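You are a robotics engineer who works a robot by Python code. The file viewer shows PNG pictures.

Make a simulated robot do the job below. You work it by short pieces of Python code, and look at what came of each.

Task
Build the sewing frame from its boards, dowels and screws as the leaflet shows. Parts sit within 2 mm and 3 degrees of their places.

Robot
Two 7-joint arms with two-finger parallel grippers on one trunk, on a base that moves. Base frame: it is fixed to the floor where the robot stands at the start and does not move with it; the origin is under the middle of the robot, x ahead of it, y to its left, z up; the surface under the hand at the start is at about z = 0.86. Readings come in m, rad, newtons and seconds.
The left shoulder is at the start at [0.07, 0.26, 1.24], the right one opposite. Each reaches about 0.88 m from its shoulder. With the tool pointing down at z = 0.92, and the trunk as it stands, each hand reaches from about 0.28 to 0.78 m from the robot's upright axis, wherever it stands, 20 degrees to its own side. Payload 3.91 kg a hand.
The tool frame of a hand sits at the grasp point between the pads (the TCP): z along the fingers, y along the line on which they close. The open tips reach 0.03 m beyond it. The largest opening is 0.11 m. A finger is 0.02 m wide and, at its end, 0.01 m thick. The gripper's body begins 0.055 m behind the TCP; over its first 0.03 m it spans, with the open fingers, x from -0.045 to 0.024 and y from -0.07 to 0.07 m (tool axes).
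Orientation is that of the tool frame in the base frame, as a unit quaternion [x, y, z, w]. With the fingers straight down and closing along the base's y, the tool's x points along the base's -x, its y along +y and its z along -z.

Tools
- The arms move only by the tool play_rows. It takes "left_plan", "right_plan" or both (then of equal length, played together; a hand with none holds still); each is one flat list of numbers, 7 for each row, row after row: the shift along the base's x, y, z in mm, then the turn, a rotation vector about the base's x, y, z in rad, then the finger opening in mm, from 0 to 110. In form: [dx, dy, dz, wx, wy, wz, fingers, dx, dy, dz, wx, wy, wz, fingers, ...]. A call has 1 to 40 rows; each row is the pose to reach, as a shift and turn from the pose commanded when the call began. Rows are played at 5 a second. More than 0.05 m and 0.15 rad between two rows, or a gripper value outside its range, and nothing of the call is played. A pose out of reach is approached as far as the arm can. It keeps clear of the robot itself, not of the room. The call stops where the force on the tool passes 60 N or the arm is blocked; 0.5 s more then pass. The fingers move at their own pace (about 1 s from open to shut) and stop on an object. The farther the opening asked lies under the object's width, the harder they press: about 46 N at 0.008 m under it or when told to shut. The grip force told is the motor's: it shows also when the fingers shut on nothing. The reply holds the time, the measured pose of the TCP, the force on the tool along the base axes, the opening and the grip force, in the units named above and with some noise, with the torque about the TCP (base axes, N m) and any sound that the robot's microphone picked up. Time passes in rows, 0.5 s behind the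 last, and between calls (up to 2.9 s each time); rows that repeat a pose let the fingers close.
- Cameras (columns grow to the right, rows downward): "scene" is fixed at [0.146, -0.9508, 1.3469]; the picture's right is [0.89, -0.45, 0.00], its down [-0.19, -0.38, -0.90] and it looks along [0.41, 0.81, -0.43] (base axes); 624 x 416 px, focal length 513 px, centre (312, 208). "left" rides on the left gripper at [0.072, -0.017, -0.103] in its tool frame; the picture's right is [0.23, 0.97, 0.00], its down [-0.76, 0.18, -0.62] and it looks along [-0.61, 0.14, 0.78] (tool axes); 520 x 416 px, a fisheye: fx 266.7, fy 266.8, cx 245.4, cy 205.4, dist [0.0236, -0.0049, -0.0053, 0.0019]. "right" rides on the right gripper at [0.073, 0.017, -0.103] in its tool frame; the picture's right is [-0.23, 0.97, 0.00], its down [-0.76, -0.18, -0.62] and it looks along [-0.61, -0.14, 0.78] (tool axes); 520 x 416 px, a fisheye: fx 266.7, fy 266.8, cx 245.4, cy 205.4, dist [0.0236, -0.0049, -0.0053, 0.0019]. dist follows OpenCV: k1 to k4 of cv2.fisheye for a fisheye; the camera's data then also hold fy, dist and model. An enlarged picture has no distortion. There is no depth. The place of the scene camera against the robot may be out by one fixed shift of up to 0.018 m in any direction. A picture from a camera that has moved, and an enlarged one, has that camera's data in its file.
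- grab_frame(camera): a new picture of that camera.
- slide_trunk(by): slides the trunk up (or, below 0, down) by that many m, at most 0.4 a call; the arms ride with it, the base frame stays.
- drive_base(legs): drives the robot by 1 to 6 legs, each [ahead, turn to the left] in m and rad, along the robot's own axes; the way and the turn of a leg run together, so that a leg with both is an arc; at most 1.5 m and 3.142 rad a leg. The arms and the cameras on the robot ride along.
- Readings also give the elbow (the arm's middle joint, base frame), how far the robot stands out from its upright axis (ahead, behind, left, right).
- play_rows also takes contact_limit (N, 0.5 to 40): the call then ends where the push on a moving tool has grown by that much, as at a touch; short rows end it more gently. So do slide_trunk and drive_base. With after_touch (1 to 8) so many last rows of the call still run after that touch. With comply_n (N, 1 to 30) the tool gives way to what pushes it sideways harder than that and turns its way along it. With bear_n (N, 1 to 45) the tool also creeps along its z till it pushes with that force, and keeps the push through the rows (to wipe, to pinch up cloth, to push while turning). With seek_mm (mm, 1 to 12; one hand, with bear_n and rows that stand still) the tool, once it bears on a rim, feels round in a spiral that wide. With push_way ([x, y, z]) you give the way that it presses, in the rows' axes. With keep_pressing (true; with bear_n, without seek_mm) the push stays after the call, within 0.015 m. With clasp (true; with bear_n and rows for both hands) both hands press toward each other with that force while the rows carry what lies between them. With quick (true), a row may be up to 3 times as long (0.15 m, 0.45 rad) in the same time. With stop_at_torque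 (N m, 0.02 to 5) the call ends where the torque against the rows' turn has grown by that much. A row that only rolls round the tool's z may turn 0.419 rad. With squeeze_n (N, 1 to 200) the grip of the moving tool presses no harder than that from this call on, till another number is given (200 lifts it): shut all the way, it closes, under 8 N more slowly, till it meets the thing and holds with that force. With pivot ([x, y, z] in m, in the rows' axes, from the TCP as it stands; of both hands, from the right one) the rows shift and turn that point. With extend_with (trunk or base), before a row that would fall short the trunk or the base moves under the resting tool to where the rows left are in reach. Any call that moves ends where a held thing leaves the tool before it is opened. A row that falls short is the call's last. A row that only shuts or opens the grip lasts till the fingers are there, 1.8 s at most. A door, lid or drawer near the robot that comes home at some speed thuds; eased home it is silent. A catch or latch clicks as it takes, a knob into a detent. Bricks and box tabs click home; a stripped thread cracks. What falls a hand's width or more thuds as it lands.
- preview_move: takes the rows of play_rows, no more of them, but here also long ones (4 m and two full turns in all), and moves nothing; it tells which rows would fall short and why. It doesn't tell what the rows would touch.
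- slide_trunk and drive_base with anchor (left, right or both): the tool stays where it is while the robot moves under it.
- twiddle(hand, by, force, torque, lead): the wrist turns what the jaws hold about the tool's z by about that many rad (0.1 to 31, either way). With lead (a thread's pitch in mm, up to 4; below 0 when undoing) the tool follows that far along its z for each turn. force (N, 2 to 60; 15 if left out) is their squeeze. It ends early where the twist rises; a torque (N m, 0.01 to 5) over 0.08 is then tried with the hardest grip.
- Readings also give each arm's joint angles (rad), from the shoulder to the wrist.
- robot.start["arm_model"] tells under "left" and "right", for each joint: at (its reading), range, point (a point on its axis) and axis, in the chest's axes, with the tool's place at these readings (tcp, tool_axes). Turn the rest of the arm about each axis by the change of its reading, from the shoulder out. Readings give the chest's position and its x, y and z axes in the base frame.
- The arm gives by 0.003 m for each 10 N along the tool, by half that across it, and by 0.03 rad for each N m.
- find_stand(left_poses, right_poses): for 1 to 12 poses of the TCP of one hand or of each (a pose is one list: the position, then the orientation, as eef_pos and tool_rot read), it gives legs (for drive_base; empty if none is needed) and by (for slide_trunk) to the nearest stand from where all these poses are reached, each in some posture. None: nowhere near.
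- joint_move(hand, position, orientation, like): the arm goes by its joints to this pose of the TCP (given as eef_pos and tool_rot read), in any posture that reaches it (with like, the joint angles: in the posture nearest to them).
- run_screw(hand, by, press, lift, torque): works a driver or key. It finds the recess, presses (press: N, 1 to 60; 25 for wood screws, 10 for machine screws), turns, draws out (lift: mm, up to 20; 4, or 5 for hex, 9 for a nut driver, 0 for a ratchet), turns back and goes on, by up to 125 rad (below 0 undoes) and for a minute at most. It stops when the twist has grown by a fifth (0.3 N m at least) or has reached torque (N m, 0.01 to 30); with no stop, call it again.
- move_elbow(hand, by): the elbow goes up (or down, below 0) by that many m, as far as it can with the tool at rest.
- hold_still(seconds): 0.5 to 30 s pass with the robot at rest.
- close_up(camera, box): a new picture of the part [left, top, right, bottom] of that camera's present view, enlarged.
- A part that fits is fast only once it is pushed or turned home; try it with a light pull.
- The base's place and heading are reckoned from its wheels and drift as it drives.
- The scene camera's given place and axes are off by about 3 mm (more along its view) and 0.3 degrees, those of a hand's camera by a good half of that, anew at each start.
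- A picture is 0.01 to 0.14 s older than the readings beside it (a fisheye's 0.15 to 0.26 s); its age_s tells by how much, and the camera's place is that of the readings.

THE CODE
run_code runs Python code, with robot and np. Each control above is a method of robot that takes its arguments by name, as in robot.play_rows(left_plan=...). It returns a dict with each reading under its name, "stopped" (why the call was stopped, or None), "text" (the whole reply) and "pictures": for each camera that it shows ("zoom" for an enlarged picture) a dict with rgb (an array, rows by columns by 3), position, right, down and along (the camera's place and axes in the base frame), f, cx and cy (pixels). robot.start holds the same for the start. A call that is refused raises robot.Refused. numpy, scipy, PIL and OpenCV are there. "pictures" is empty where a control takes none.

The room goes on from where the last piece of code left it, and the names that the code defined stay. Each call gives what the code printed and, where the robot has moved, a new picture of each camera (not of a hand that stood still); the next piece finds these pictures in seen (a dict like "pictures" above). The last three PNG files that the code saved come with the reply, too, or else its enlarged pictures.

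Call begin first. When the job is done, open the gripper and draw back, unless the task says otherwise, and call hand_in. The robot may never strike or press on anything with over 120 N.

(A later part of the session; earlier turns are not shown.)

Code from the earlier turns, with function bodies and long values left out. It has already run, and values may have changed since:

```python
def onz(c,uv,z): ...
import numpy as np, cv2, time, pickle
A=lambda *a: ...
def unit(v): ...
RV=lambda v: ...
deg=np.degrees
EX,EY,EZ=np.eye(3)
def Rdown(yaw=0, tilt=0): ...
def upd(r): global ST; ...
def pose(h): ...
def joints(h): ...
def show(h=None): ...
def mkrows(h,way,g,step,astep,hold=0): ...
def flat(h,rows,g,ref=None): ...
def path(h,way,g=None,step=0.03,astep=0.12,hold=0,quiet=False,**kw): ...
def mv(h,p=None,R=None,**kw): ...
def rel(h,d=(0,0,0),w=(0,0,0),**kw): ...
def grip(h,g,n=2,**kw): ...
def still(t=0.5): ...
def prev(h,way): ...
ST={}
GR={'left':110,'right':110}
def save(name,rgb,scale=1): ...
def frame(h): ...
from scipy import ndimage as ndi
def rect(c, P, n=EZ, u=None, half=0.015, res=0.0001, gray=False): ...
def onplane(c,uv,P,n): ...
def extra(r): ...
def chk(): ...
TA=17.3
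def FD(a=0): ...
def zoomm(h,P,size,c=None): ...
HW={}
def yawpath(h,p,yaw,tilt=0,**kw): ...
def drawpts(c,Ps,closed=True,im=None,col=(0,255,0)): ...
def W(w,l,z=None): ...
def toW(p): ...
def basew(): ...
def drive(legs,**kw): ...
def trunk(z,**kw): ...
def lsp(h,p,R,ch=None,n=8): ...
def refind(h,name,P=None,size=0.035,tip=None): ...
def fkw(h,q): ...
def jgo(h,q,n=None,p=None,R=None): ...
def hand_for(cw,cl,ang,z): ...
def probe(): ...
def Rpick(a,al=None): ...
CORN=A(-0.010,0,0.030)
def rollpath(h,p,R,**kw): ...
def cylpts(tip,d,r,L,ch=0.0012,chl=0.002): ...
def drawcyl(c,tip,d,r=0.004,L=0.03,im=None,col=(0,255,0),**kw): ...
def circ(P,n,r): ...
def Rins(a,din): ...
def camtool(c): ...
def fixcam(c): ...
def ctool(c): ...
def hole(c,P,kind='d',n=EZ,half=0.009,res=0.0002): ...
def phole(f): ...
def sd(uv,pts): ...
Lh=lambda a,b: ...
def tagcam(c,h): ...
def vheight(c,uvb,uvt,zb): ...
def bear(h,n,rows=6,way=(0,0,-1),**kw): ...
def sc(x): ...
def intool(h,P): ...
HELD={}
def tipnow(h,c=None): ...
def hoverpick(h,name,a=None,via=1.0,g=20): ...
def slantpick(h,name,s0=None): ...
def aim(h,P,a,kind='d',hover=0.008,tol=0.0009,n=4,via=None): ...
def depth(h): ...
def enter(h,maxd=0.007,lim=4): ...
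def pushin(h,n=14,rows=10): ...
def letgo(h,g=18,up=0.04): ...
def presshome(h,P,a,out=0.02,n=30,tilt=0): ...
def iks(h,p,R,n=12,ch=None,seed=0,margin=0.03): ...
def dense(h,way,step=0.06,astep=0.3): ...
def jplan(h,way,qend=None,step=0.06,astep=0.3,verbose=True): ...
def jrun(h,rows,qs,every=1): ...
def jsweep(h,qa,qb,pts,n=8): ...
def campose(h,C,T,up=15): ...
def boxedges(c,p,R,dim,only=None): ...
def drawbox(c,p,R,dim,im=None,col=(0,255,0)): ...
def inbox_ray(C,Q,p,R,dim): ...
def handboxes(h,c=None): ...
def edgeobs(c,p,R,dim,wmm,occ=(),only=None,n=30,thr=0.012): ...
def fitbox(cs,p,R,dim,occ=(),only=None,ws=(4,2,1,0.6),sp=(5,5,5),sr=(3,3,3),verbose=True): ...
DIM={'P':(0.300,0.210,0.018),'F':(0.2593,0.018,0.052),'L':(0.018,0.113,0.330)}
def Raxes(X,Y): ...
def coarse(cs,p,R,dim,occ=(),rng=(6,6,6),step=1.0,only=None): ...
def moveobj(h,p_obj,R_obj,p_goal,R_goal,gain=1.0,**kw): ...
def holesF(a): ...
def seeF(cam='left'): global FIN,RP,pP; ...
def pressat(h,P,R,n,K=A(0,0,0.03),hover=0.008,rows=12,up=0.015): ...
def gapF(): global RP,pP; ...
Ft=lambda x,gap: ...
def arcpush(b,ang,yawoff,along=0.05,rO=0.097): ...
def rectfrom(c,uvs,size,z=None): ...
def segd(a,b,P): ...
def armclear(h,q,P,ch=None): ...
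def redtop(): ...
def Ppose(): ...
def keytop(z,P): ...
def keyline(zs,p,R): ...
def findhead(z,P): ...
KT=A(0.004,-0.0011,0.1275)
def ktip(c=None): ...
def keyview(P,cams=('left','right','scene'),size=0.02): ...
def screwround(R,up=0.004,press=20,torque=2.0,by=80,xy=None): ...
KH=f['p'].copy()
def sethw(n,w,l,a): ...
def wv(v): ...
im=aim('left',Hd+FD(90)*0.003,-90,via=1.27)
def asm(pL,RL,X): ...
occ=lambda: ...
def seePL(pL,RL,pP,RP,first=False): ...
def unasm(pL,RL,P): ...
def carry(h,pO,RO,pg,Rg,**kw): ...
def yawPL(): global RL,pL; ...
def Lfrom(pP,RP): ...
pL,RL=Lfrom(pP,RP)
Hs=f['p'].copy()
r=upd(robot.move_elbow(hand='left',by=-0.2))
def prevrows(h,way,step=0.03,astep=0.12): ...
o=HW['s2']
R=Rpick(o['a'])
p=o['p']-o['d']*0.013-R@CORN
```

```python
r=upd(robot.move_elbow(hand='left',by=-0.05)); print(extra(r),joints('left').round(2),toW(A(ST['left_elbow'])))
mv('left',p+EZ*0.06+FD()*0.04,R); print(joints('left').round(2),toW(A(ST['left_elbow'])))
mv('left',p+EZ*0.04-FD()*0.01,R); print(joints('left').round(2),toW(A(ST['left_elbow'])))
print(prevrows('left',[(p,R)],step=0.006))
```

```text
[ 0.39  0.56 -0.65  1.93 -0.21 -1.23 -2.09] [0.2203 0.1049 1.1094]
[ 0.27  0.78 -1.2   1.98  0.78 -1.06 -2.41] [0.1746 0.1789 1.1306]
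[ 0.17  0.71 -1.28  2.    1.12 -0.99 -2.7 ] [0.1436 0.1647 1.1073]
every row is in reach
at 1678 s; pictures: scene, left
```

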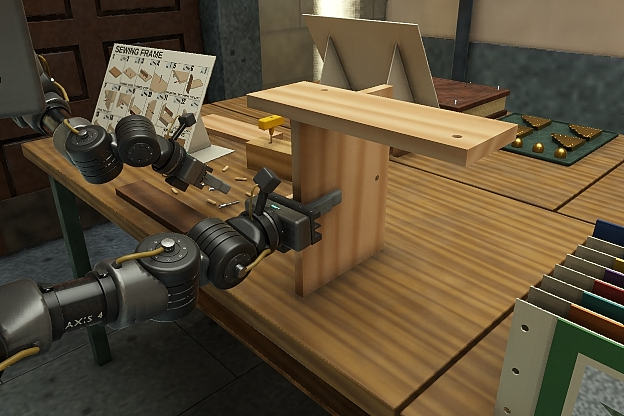

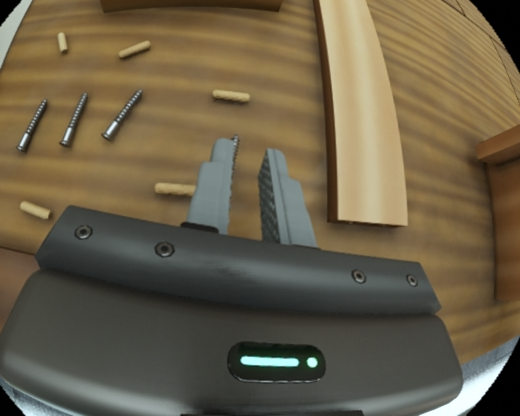

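```python
rel('left',-FD()*0.018-EZ*0.005); still(0.6); o=refind('left','s2',size=0.042); save('a.png',o['im'])
R=Rpick(o['a']); p=o['p']-o['d']*0.013-R@CORN; p[2]-=0.004
t=prevrows('left',[(p+EZ*0.028,R),(p,R)],step=0.006); print(t)
if t.startswith('every'):
    im=slantpick('left','s2'); save('b.png',im)
```

```text
s2 [ 0.4025 -0.1005  0.863 ] -2.0 0.22
every row is in reach
  kept old place
  off along 2.4 side 1.5
  kept old place
  off along -0.8 side -0.2
  corner z 0.8597 s 12.0
  gap 0.0
Traceback (most recent call last):
  File "code181", line 5, in <module>
    im=slantpick('left','s2'); save('b.png',im)
AssertionError
at 1689 s; pictures: scene, left, a.png
```

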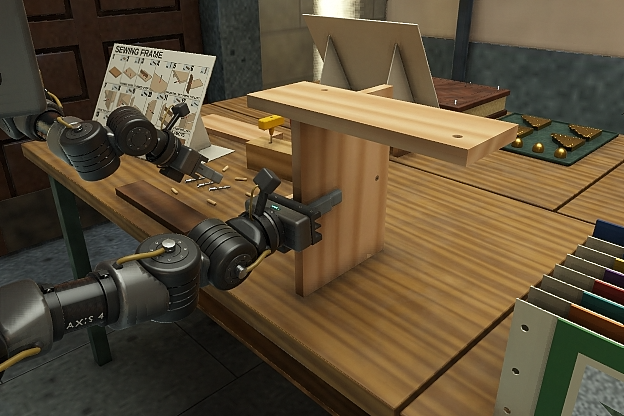

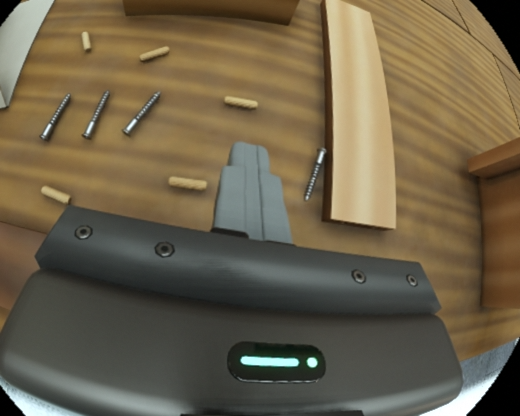

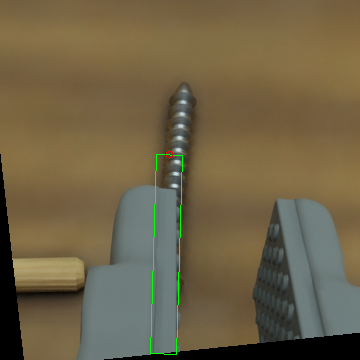

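```python
grip('left',18,1); still(0.5)
c=frame('left'); P0=onz(c,A(316,173),0.863); o=refind('left','s2',P0,size=0.042,tip=170); save('b.png',o['im'])
o=HW['s1']; R=Rpick(o['a']); ph=o['p']-FD(o['a'])*0.052+EZ*0.042-R@CORN; p=o['p']-o['d']*0.013-R@CORN
t=prevrows('left',[(ph+EZ*0.02,R),(ph,R),(p+EZ*0.02,R),(p-EZ*0.004,R)],step=0.015); print(t)
if t.startswith('every'):
    path('left',[(ph+EZ*0.02,R),(ph,R)],step=0.015); still(0.6); o=refind('left','s1',size=0.042); save('a.png',o['im']); show('left')
```

```text
s2 [ 0.4278 -0.175   0.863 ] 165.5 0.26
every row is in reach
s1 [ 0.458  -0.0155  0.863 ] -24.5 0.2
left p [0.3706 0.1337 0.932 ] z [ 0.765 -0.08  -0.639] x [ 0.636 -0.068  0.769] F [0.5, -0.4, -0.3] T [0.01, 0.0, -0.02] gap 0.018 gf 0.0 q [ 0.17  1.2  -1.28  1.98  0.47 -0.52 -2.09]
at 1693 s; pictures: scene, left, b.png, a.png
```

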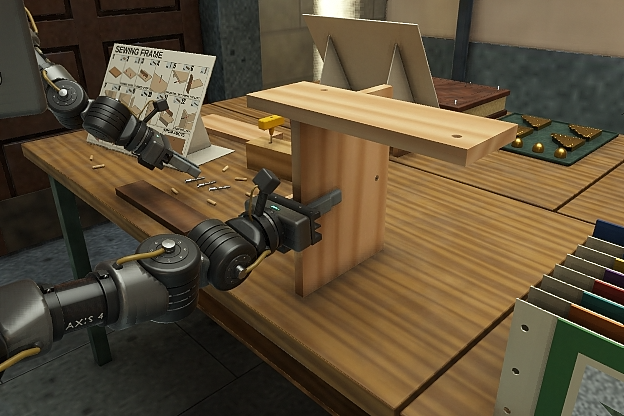

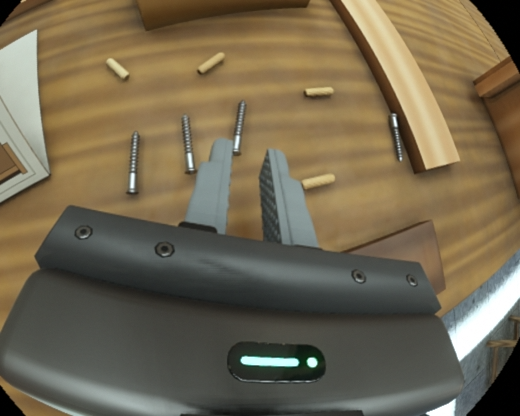

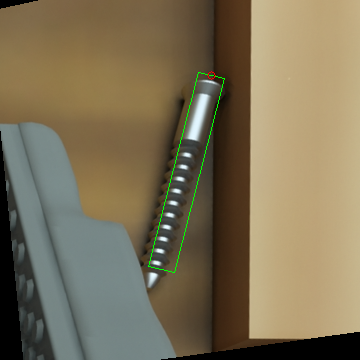

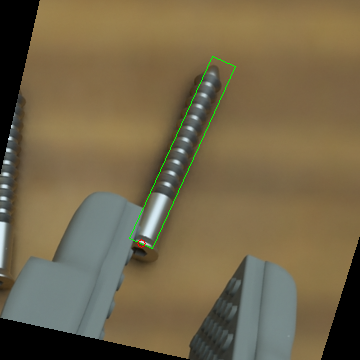

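```python
im=slantpick('left','s1'); save('b.png',im); print(HELD['left'])
RI=Rins(-90,HELD['left']['d'])
way=[(W(0.46,-0.12,1.05),Rpick(-20,40)),(W(0.46,-0.16,1.15),Rdown(TA-186)),(W(0.42,-0.2,1.26),Rdown(TA-130,10)),(W(0.37,-0.28,1.29),RI)]
print(prevrows('left',way))
```

```text
kept old place
  off along -0.6 side 1.6
  corner z 0.8609 s 12.6
  gap 0.0051
{'name': 's1', 'd': array([0.6183, 0.    , 0.7859]), 'tip': array([0.0154, 0.    , 0.0553]), 'L': 0.05, 's': np.float64(0.014446649338060613)}
every row is in reach
at 1702 s; pictures: scene, left, b.png
```

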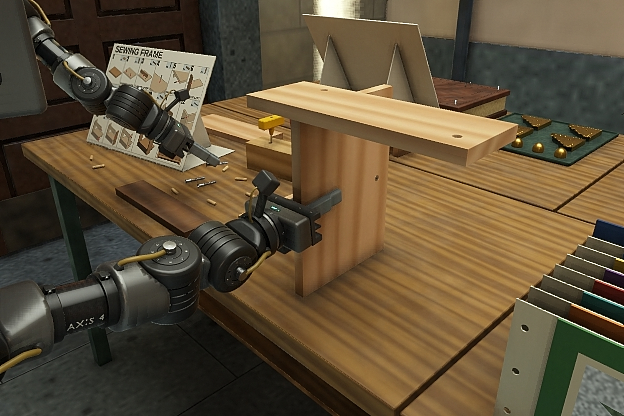

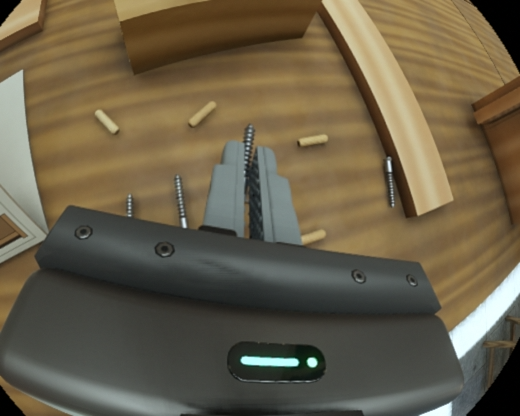

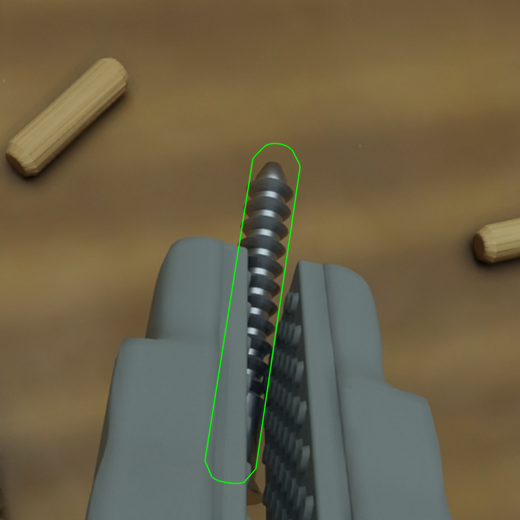

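```python
path('left',way); print(joints('left').round(2))
im=aim('left',Hs,-90,kind='c',via=1.28); save('a.png',im)
save('b.png',zoomm('scene',HELD['left']['hole']+EZ*0.015,0.035)['rgb']); show()
```

```text
[ 1.86  0.75 -1.6   2.22 -0.92  0.13  1.84]
  hole-tip [  3.4   1.6 -12.5] dia 10.61 sc 0.98 z 1.1756
  hole-tip [-0.2  0.6 -9.9] dia 10.92 sc 0.99 z 1.1762
left p [ 0.472  -0.2948  1.2384] z [ 0.181 -0.589 -0.787] x [-0.233  0.752 -0.616] F [0.2, -0.5, 0.5] T [0.01, -0.02, -0.02] gap 0.0051 gf 45.9 q [ 1.74  0.34 -1.64  1.99 -0.86 -0.08  1.91]
right p [ 0.4692 -0.3181  1.0125] z [0.94  0.329 0.093] x [-0.088 -0.028  0.996] F [-1.7, -0.1, -8.9] T [0.44, 0.08, 0.02] gap 0.0181 gf 46.0 q [-0.28 -0.15 -0.27  1.76 -0.08  0.12  2.92]
at 1716 s; pictures: scene, left, a.png, b.png
```

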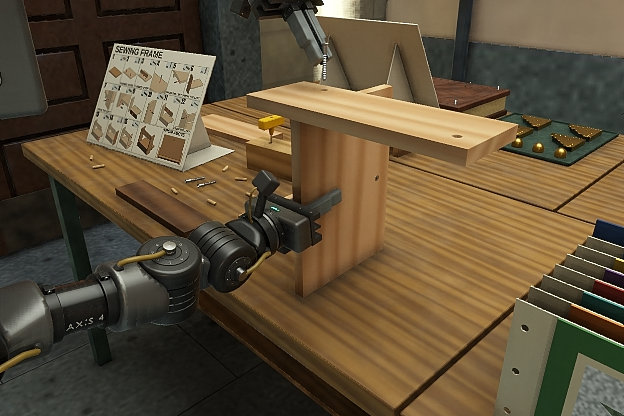

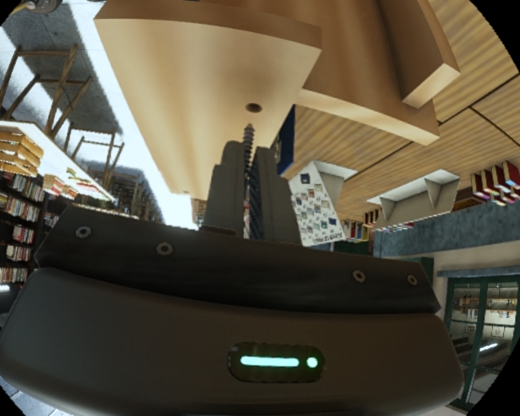

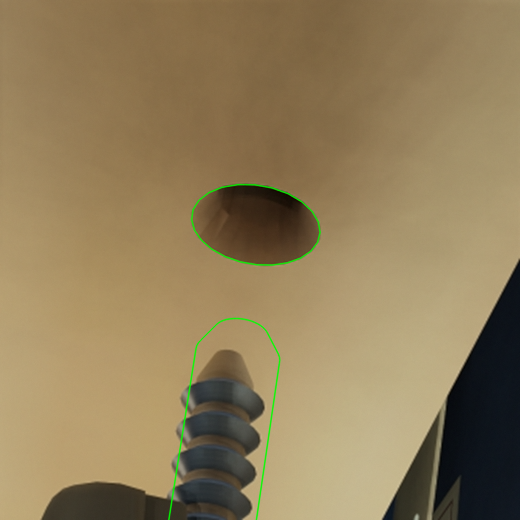

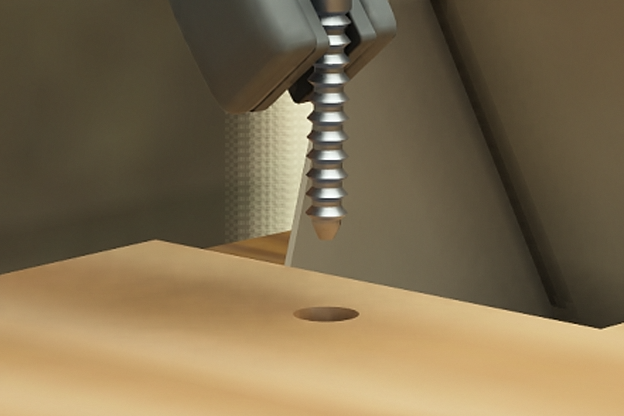

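```python
still(0.6); show('right'); print(basew(), ST['right_mean force']); print(ST['text'][-600:])
cl=frame('left'); z1=zoomm('left',asm(pL,RL,(40,110,61)),0.12,cl)
d=HELD['left']['hole']-Hs; pL2,RL2=fitbox([z1],pL+d,RL,DIM['L'],occ())
print([wv(RL2[:,i]).round(3) for i in range(3)],toW(pL2))
pP2=asm(pL2,RL2,(168,137.5,61))
save('a.png',drawbox(z1,pP2,RL2,DIM['P'],drawbox(z1,pL2,RL2,DIM['L'])),1.5)
zs=zoomm('scene',pP2,0.2); p3=coarse([zs],pP2,RL2,DIM['P'],occ()+[(pL2,RL2,DIM['L'])],rng=(10,10,10),step=2); p3,R3=fitbox([zs],p3,RL2,DIM['P'],occ()+[(pL2,RL2,DIM['L'])]); print([wv(R3[:,i]).round(3) for i in range(3)],toW(p3))
save('b.png',drawbox(zs,p3,R3,DIM['P']),1.5)
```

```text
right p [ 0.4692 -0.3181  1.0125] z [0.94  0.329 0.093] x [-0.088 -0.028  0.996] F [-1.3, 0.0, -8.6] T [0.4, 0.08, 0.02] gap 0.0181 gf 46.1 q [-0.28 -0.15 -0.27  1.76 -0.08  0.12  2.92]
(array([-0.1007, -0.2736]), -14.16, 1.4047) [-0.98, -0.47, -9.51]
-0.3181, 1.0125]
right_tool_rot: [0.664, 0.114, 0.729, -0.123]
right_force: [-1.3, 0.0, -8.6]
right_mean force: [-0.98, -0.47, -9.51]
right_wrist_torque: [0.4, 0.08, 0.02]
right_finger_gap: 0.0181
right_grasp_force: 46.1
right_joint angles: [-0.278, -0.154, -0.269, 1.758, -0.075, 0.124, 2.918]
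right_elbow: [-0.0035, -0.4817, 1.0382]
trunk travel left (down, up): [-0.915, 0.025]
robot x, y, heading: [-0.0095, -0.286, 0.059]
stands out: [0.532, 0.284, 0.417, 0.325]
chest position: [-0.0083, -0.289, 1.4047]
chest axes: [[0.9982, 0.0595, -0.0007], [-0.0595, 0.9982, 0.0002], [0.0007, -0.0001, 1.0]]
  fit shift [-1.5 -0.3 -1.1] turn [ 0.29 -0.35  0.43] 0+1-1:7/8 1-1-1:31/31 1-1+1:26/32 1+1-1:8/16 2-1-1:62/77 2-1+1:29/29
[array([ 0.008,  0.003, -1.   ]), array([0.999, 0.04 , 0.008]), array([ 0.04 , -0.999, -0.003])] [ 0.3249 -0.5541  1.1662]
  coarse [ 0. -2. -2.] 4.61
  fit shift [ 0.5 -0.4  0.3] turn [ 0.04  0.25 -0.64] 0-1-1:32/42 0-1+1:29/46 0+1+1:37/65 1-1-1:21/21 1+1-1:18/21 1+1+1:63/70 2-1+1:7/8 2+1-1:8/8
[array([ 0.003,  0.004, -1.   ]), array([1.   , 0.028, 0.003]), array([ 0.028, -1.   , -0.004])] [ 0.4034 -0.4489  1.0064]
at 1716 s; pictures: scene, a.png, b.png
```

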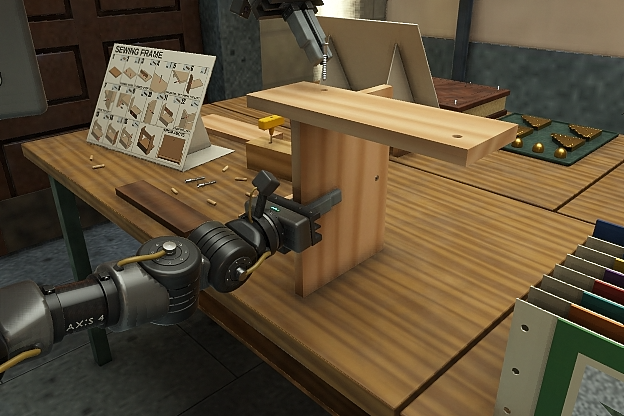

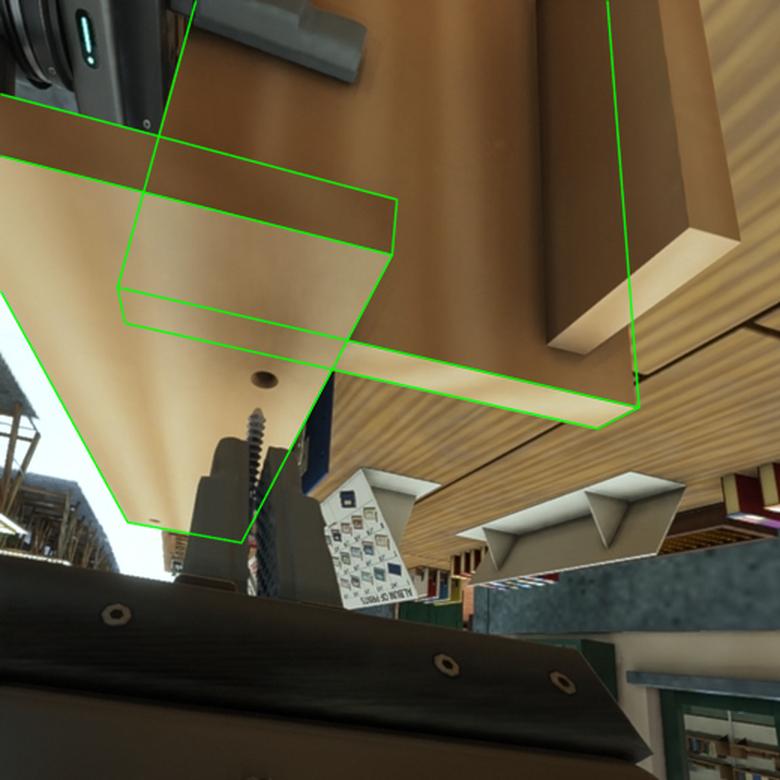

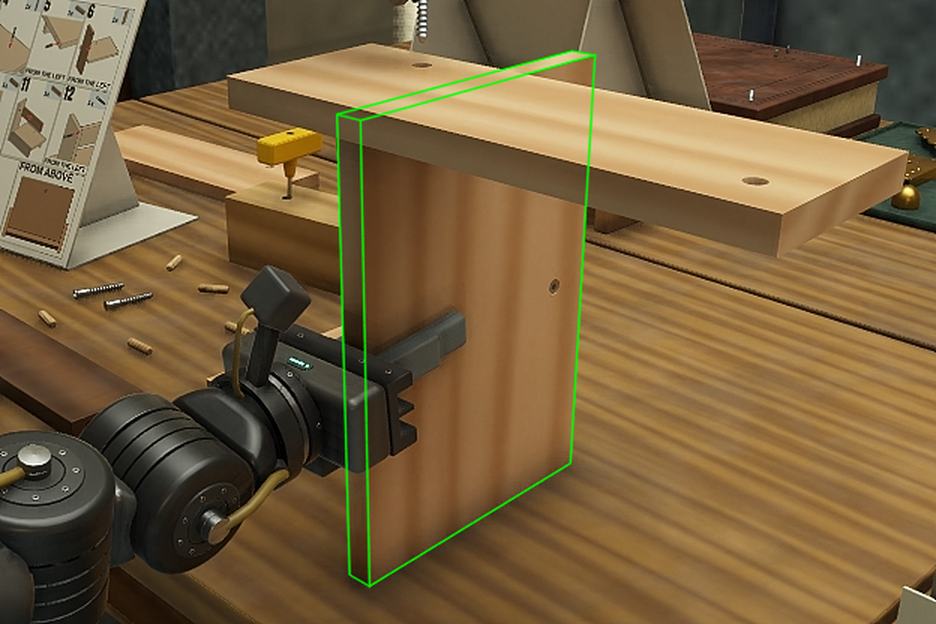

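```python
pL,RL=pL2,RL2
rel('right',(0,0,-0.002),step=0.001,hold=2); still(0.5); show('right')
HELD['left']['tip']=HELD['left']['tip']-HELD['left']['d']*0.0015+A(0,-0.0005,0)
im=aim('left',HELD['left']['hole'],-90,kind='c'); save('a.png',im)
d=enter('left',0.023,3)
save('b.png',zoomm('scene',HELD['left']['hole']+EZ*0.015,0.035)['rgb'])
```

```text
right p [ 0.4692 -0.3182  1.0124] z [0.94  0.329 0.093] x [-0.088 -0.028  0.996] F [0.1, -0.3, -0.7] T [0.39, 0.1, 0.02] gap 0.0181 gf 46.0 q [-0.28 -0.15 -0.27  1.76 -0.08  0.13  2.92]
  hole-tip [  1.4   0.1 -11.4] dia 10.88 sc 0.99 z 1.1763
  hole-tip [-0.3  0.5 -8.9] dia 10.95 sc 0.99 z 1.1771
  touch True depth 7.5 [-0.16, 0.24, 0.02]
at 1726 s; pictures: scene, left, a.png, b.png
```

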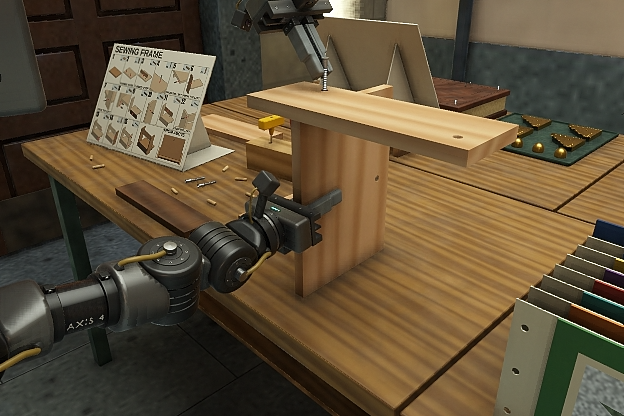

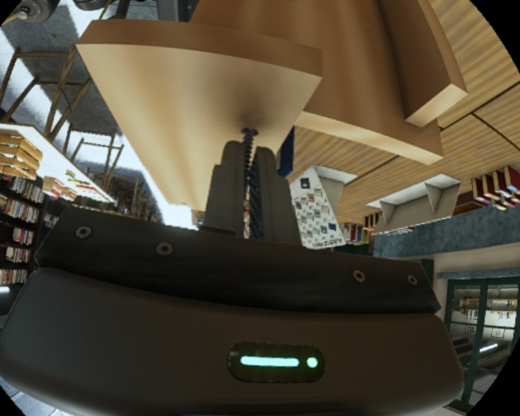

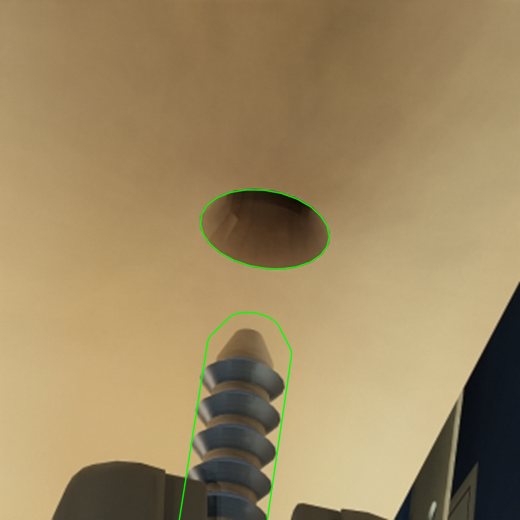

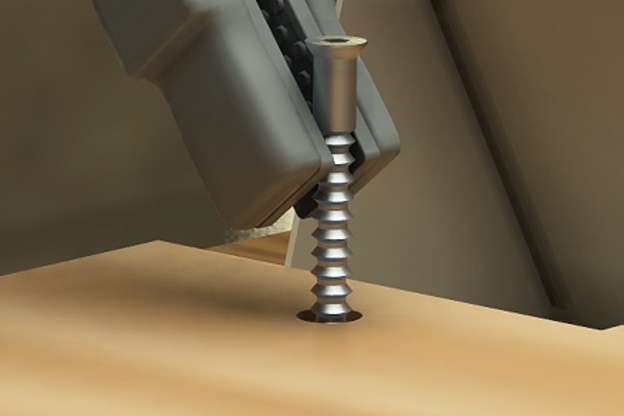

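```python
save('a.png',zoomm('left',HELD['left']['hole']+EZ*0.003,0.012)['rgb'])
rel('left',FD(90)*0.0006,step=0.001,hold=1)
bear('left',4.5,10); print(depth('left'),ST['left_mean force'])
save('b.png',zoomm('scene',HELD['left']['hole']+EZ*0.015,0.035)['rgb'])
```

```text
21.242246419687973 [1.39, 0.11, 0.66]
at 1730 s; pictures: scene, left, a.png, b.png
```

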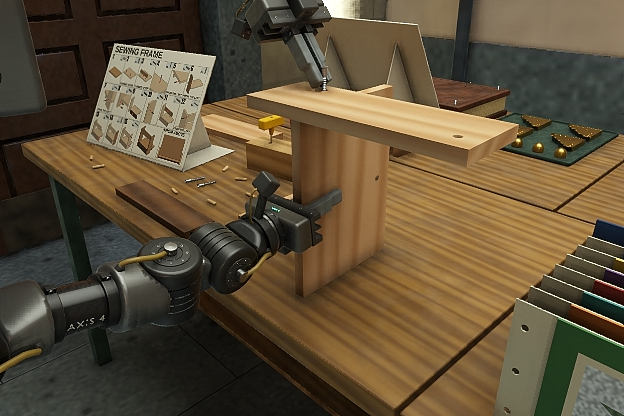

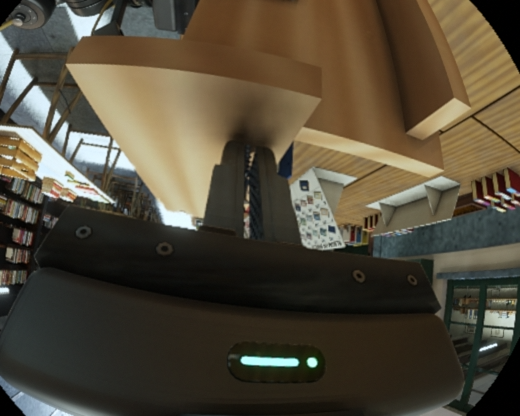

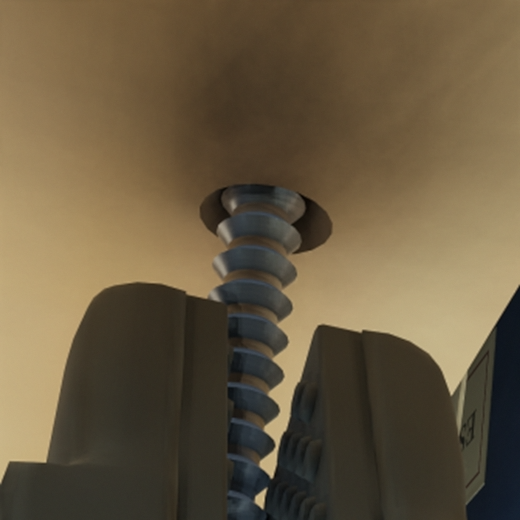

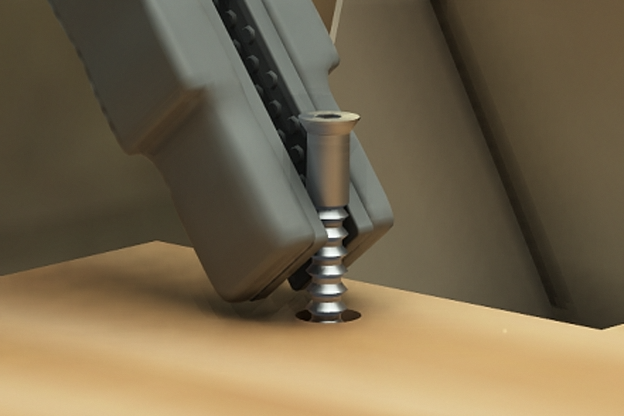

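```python
bear('left',4,5); print(depth('left'),ST['left_mean force']); bear('left',1.5,4); letgo('left',22,0.06)
head=HELD['left']['hole']+EZ*0.029
RKH=Rdown(TA+7.6-90)
way=[(W(0.40,-0.25,1.28),Rdown(TA-90,20)),(W(0.5,-0.05,1.15),RKH),(W(0.623,0.002,1.10),RKH),(W(0.623,0.002,1.04),RKH)]
t=prevrows('left',way+[(W(0.623,0.002,0.989),RKH)]); print(t)
if t.startswith('every'):
    path('left',way,g=100,hold=1); still(0.6); c=frame('left'); z=zoomm('left',W(0.623,0.002,0.9946),0.045,c); print(keytop(z,W(0.623,0.002,0.9946))); save('a.png',z['rgb']); show()
```

```text
20.642246419687815 [1.74, -0.14, 2.02]
every row is in reach
(array([0.6021, 0.1938, 0.9946]), np.float64(43.46))
left p [0.5957 0.1939 1.0402] z [ 0.003  0.001 -1.   ] x [-0.421  0.907 -0.001] F [0.2, 0.2, 0.0] T [0.04, -0.01, 0.01] gap 0.1005 gf 0.0 q [ 1.58  0.55 -2.2   0.88 -1.07  0.39  0.8 ]
right p [ 0.4695 -0.3194  1.0131] z [0.937 0.332 0.108] x [-0.103 -0.033  0.994] F [-2.0, -1.5, -6.0] T [0.41, -0.03, 0.0] gap 0.0181 gf 46.0 q [-0.27 -0.15 -0.27  1.74 -0.08  0.16  2.92]
at 1740 s; pictures: scene, left, a.png
```

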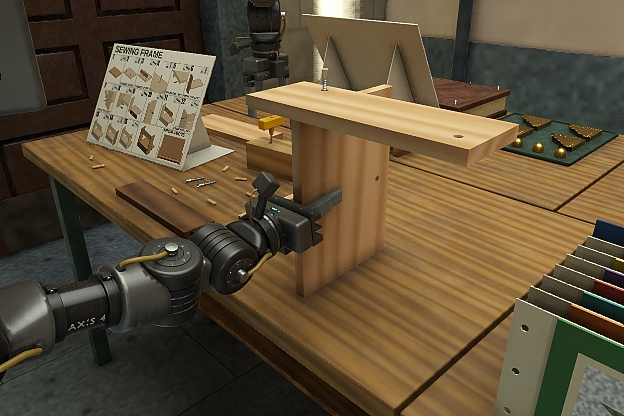

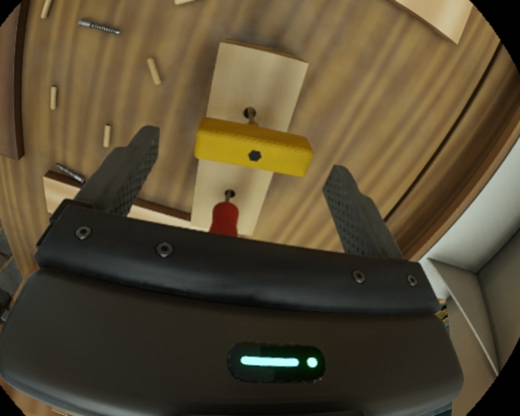

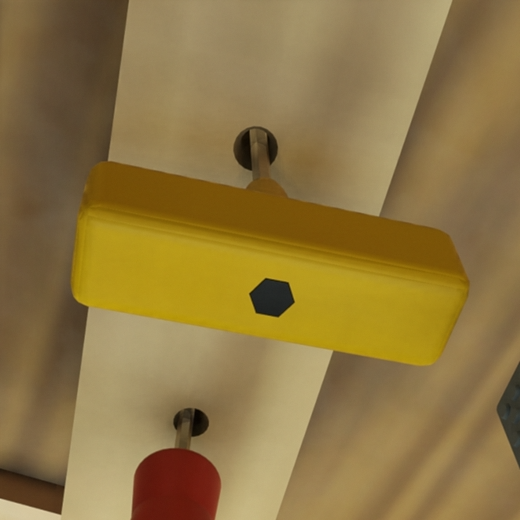

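```python
def keypose(guess):
    c=frame('left'); z=zoomm('left',guess,0.045,c); top,ar=keytop(z,guess)
    im,Gd=rect(z,top,EZ,FD(),0.05,0.0002); im=np.nan_to_num(im)
    m=(im[...,0]>150)&(im[...,2]<70)&(im[...,1]>0.74*im[...,0]); m=ndi.binary_opening(m,iterations=3)
    lab,k=ndi.label(m); m=ndi.binary_fill_holes(lab==np.argmax(np.bincount(lab.ravel())[1:])+1)
    X=toW(Gd[m])[:,:2]; (cx,cy),(sa,sb),an=cv2.minAreaRect((X*1000).astype(np.float32))
    if sb>sa: an+=90; sa,sb=sb,sa
    an=(an+90)%180-90
    print('top',toW(top).round(4),'area',ar,'rect',round(cx,1),round(cy,1),round(sa,1),round(sb,1),'angle',round(an,1))
    return top,an,z,m
top,an,z,m=keypose(W(0.628,0.0,0.9946))
hb=onz(z,A(256,148),0.9293); print(toW(hb)); save('a.png',m*255)
```

```text
top [ 0.6271 -0.0005  0.9946] area 43.78 rect 626.4 0.0 73.0 19.3 angle 9.1
[0.6301 0.0016 0.9293]
at 1743 s; pictures: a.png
```

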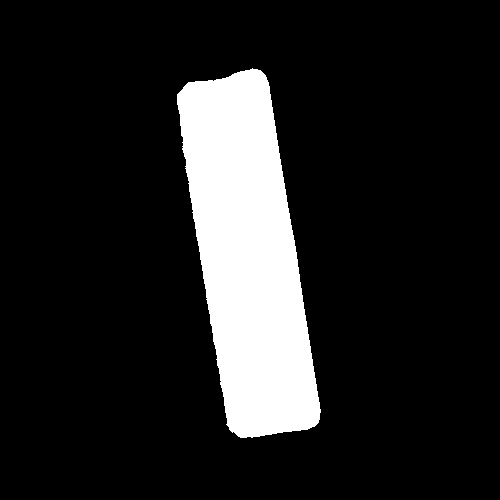

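```python
def takekey(guess):
    global KT,KH
    top,an,z,m=keypose(guess)
    f=hole(z,A(top[0],top[1],0.9293),'c',half=0.006); phole(f)
    KH=f['p']; ax=KH-top; lean=ax[:2]/abs(ax[2]); print('lean deg',deg(wv(A(*lean,0)))[:2].round(1))
    R=Rdown(TA+an-90); lx=float(np.clip(A(*lean,0)@R[:,0]*0.8,-0.035,0.035)); R=R@RV(EY*lx)
    p=top+R[:,2]*0.005
    mv('left',p-R[:,2]*0.03,R,step=0.015,hold=1); still(0.5)
    top2,an2,z,m=keypose(top); pc,Rc=ctool(z); e=Rc.T@(top2-pc); print('top in tool',e.round(4))
    p0,R0=pose('left'); mv('left',p0+R0@(e+A(0,0,0.005)),R0,step=0.008,hold=1,contact_limit=6); still(0.5)
    grip('left',0,2); print('gap',ST['left_finger_gap'],ST['left_force'])
    p0,R0=pose('left'); r=mv('left',p0+EZ*0.10,R0,step=0.006,contact_limit=8); assert r['stopped'] is None
    still(0.6); c=frame('left'); pc,Rc=ctool(c); z=zoomm('left',pc+Rc@KT,0.02,c); zs=zoomm('scene',pc+Rc@A(0,0,0.06),0.1)
    return z,zs
z,zs=takekey(top)
pc,Rc=ctool(z)
save('a.png',drawpts(z,circ(pc+Rc@A(0,0,0.1275),EZ,0.002))); save('b.png',drawpts(zs,[pc,pc+Rc@A(0,0,0.1275)],False),1.5); show()
```

```text
top [ 0.627  -0.0004  0.9946] area 43.85 rect 626.2 -0.1 72.3 18.9 angle 8.9
hole [0.6228 0.0044 0.9293] by size [0.6229 0.0044 0.9292] dia 10.855 score 0.85 res 0.003
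lean deg [-3.6  4.2]
top [ 0.6274 -0.0004  0.9946] area 44.14 rect 626.5 0.2 71.8 19.6 angle 9.1
top in tool [0.     0.001  0.0255]
gap 0.0752 [-1.0, -1.1, 0.4]
left p [0.6028 0.1948 1.0893] z [-0.018  0.028 -0.999] x [-0.451  0.892  0.033] F [-0.1, -0.4, -0.9] T [-0.02, 0.0, 0.01] gap 0.0752 gf 45.7 q [ 1.66  0.53 -2.18  0.86 -1.2   0.4   0.78]
right p [ 0.4697 -0.3193  1.0139] z [0.938 0.329 0.111] x [-0.106 -0.034  0.994] F [-1.5, 0.3, -5.2] T [0.49, -0.34, 0.05] gap 0.0181 gf 46.4 q [-0.27 -0.15 -0.27  1.73 -0.08  0.16  2.92]
at 1755 s; pictures: scene, left, a.png, b.png
```

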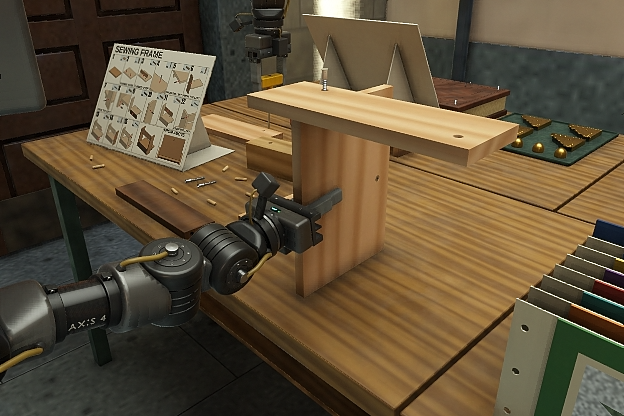

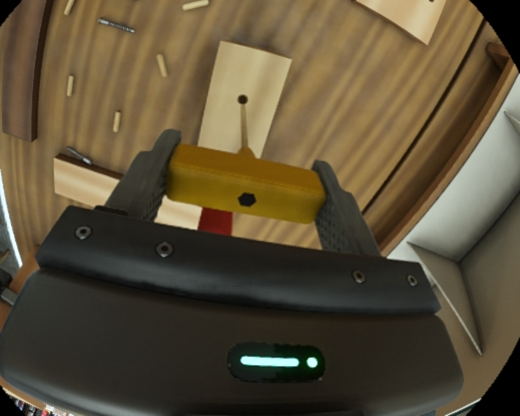

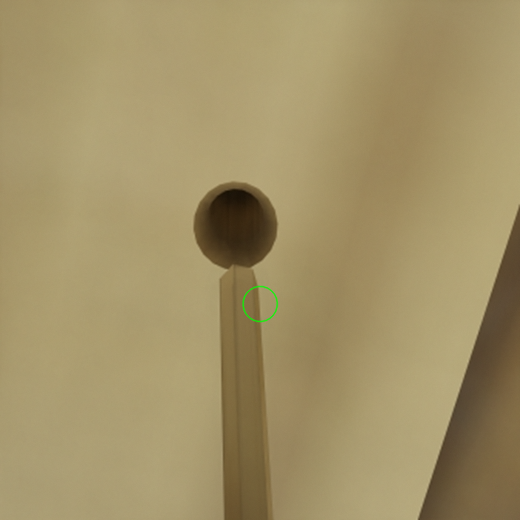

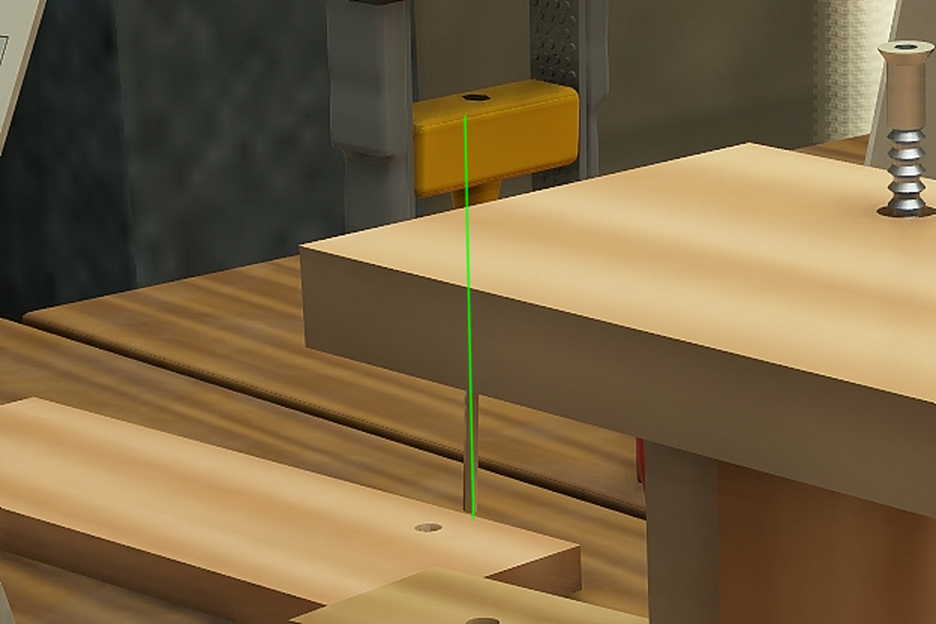

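```python
t=onplane(z,A(238,281),pc+Rc[:,2]*0.1275,Rc[:,2]); KT=Rc.T@(t-pc); print(KT)
mv('left',W(0.52,-0.03,1.2),RKH); mv('left',W(0.42,-0.15,1.36),Rdown(TA-110)); show(); print(basew())
p,R=pose('right'); pad=p+R[:,2]*0.005
Rn=RV(np.cross(EZ,unit(A(R[0,2],R[1,2],0)))*0.05)@R
print(Rn[:,2],prevrows('right',[(pad-Rn[:,2]*0.005,Rn)],astep=0.01))
```

```text
[ 0.002  -0.0031  0.1275]
left p [ 0.4515 -0.0077  1.3577] z [-0.    -0.003 -1.   ] x [ 0.038  0.999 -0.003] F [-0.2, -0.3, -0.8] T [0.02, -0.01, 0.04] gap 0.0752 gf 46.3 q [ 2.41  0.55 -2.11  1.93 -1.27  0.64  1.19]
right p [ 0.4698 -0.3193  1.014 ] z [0.936 0.333 0.113] x [-0.107 -0.036  0.994] F [0.8, 1.1, -0.3] T [0.21, 0.53, 0.06] gap 0.0181 gf 46.4 q [-0.27 -0.15 -0.27  1.74 -0.08  0.16  2.92]
(array([-0.1007, -0.2736]), -14.16, 1.4058)
[0.9403 0.3346 0.063 ] every row is in reach
at 1759 s; pictures: scene, left
```

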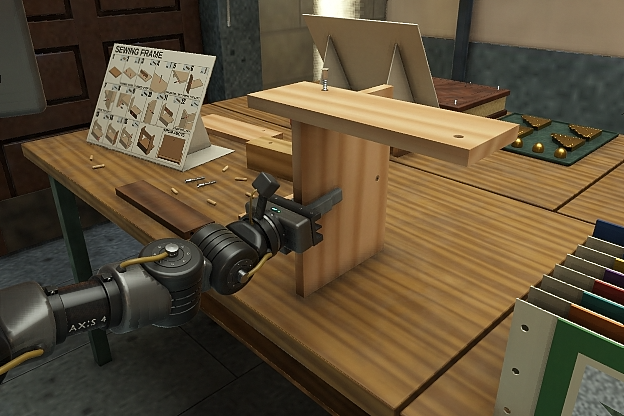

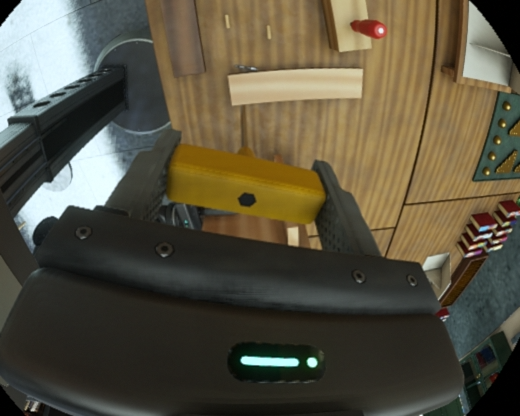

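```python
Rn=RV(np.cross(EZ,unit(A(R[0,2],R[1,2],0)))*0.09)@R
mv('right',pad-Rn[:,2]*0.005,Rn,astep=0.01,hold=2); still(0.5); show('right')
p,R=pose('right'); Rn=RV(np.cross(EZ,unit(A(R[0,2],R[1,2],0)))*-0.012)@R
mv('right',p,Rn,astep=0.01,hold=2); still(0.5); show('right')
trunk(1.425,anchor='right'); show('right')
zs=zoomm('scene',p3,0.2); p3,R3=fitbox([zs],p3,R3,DIM['P'],occ()+[(*Lfrom(p3,R3),DIM['L'])]); print([wv(R3[:,i]).round(3) for i in range(3)],toW(p3))
save('b.png',drawbox(zs,p3,R3,DIM['P']),1.5)
for y in (-130,-180,-224,-270):
    print(y); lsp('left',head+EZ*0.135,Rdown(TA+y),None,4)
```

```text
right p [ 0.47   -0.3196  1.0139] z [0.943 0.33  0.049] x [-0.046 -0.015  0.999] F [2.2, 0.9, -4.8] T [0.76, -0.94, 0.05] gap 0.0177 gf 45.7 q [-0.28 -0.15 -0.29  1.78 -0.05  0.06  2.92]
right p [ 0.4697 -0.3193  1.0138] z [0.943 0.329 0.051] x [-0.049 -0.014  0.999] F [1.5, -0.4, -6.1] T [0.66, -0.73, -0.07] gap 0.0177 gf 46.0 q [-0.28 -0.15 -0.29  1.78 -0.04  0.06  2.92]
trunk  1.4249
right p [ 0.4682 -0.3196  1.0137] z [0.943 0.329 0.05 ] x [-0.048 -0.014  0.999] F [-1.7, -0.9, -4.3] T [0.47, -0.28, 0.05] gap 0.0177 gf 45.6 q [-0.27 -0.14 -0.29  1.72 -0.04  0.12  2.93]
  fit shift [ 0.3 -0.2  0. ] turn [-0.03  0.02 -0.06] 0-1-1:31/42 0-1+1:26/47 0+1+1:27/66 1-1-1:23/23 1+1-1:13/23 1+1+1:64/70 2-1+1:8/8 2+1-1:8/8
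[array([ 0.003,  0.003, -1.   ]), array([1.   , 0.028, 0.003]), array([ 0.028, -1.   , -0.003])] [ 0.4037 -0.4491  1.0064]
-130
[ 2.27 -0.19 -2.    1.46 -1.07  0.74  1.24] m 0.21 elbow [ 0.29 -0.21  1.65]
-180
[ 2.27 -0.19 -2.01  1.46 -1.05  0.74  0.37] m 0.21 elbow [ 0.29 -0.21  1.65]
-224
[ 2.27 -0.19 -2.01  1.46 -1.06  0.74 -0.4 ] m 0.21 elbow [ 0.29 -0.21  1.65]
-270
[ 2.28 -0.19 -2.01  1.47 -1.05  0.75 -1.2 ] m 0.21 elbow [ 0.28 -0.21  1.65]
at 1765 s; pictures: scene, right, left, b.png
```

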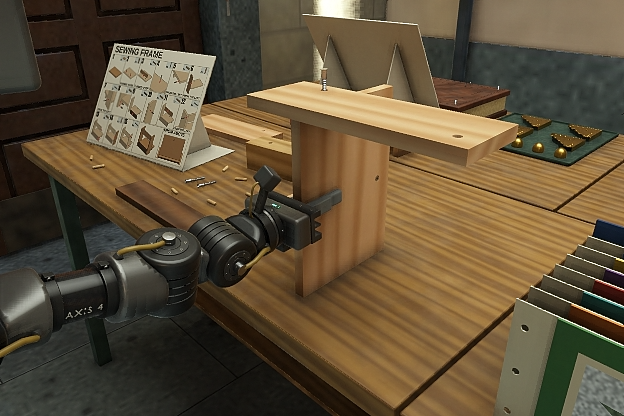

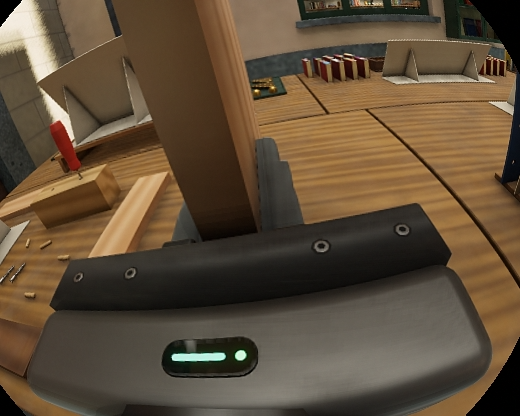

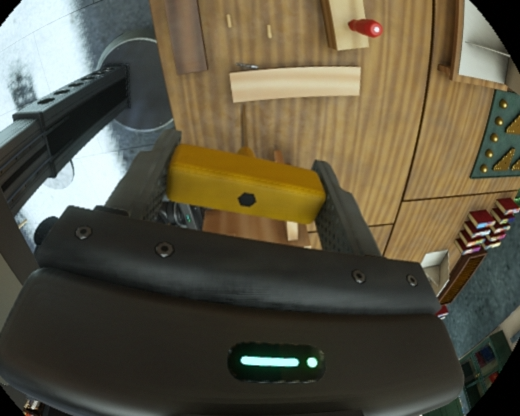

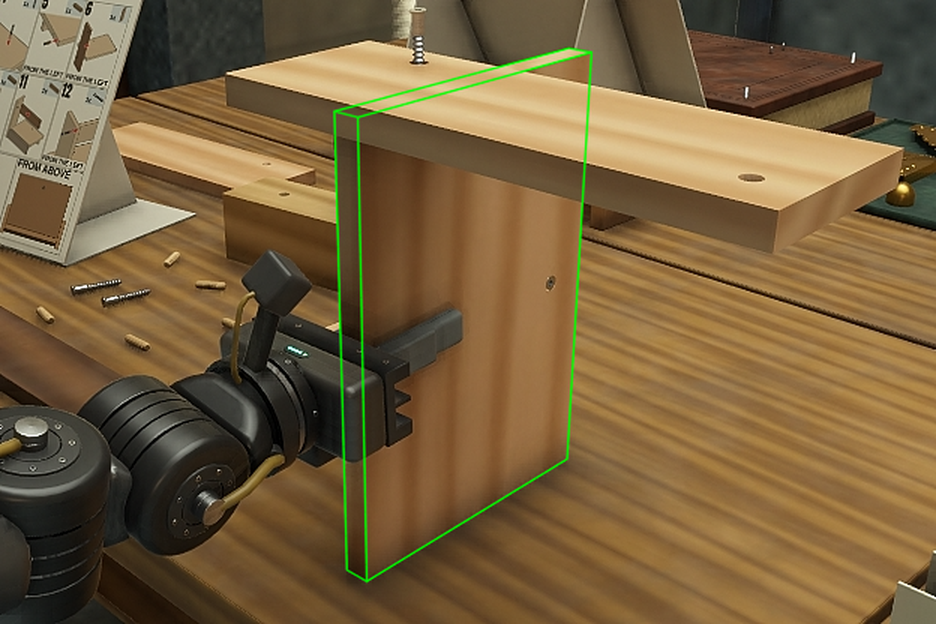

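```python
rel('right',(-0.0003,0,-0.0012),step=0.001,hold=1); print(ST['right_force'])
RK=Rdown(TA-224)
yawpath('left',head+EZ*0.05-RK@KT+FD(90)*0.06,TA-224)
mv('left',head+EZ*0.03-RK@KT,RK,step=0.015,hold=1); still(0.6)
z=zoomm('left',head,0.02); p_,dia=findhead(z,head); print(toW(p_),dia); head=p_.copy()
t=ktip(); rel('left',head+EZ*0.012-t,step=0.008,hold=1); still(0.6)
z=zoomm('left',head,0.02); p_,dia=findhead(z,head); print(toW(p_),dia)
zs=keyview(head,('left','scene')); show()
```

```text
[-0.8, -2.3, 1.9]
[ 0.3547 -0.4504  1.2061] 9.776609464598076
[ 0.3551 -0.4506  1.2061] 5.716997386159244
tip-head [ 0.8874  0.8945 11.1637]
left p [ 0.4778 -0.3169  1.3439] z [-0.002  0.    -1.   ] x [ 0.893 -0.449 -0.002] F [-0.9, 0.1, -1.1] T [0.01, -0.01, 0.03] gap 0.0752 gf 45.7 q [ 2.33 -0.21 -2.1   1.48 -0.91  0.8  -0.33]
right p [ 0.4677 -0.3199  1.0125] z [0.945 0.325 0.042] x [-0.042 -0.008  0.999] F [-0.1, -1.2, -0.3] T [0.7, -0.95, -0.24] gap 0.0177 gf 45.7 q [-0.27 -0.14 -0.29  1.72 -0.04  0.11  2.93]
at 1774 s; pictures: scene, right, left, kv.png
```

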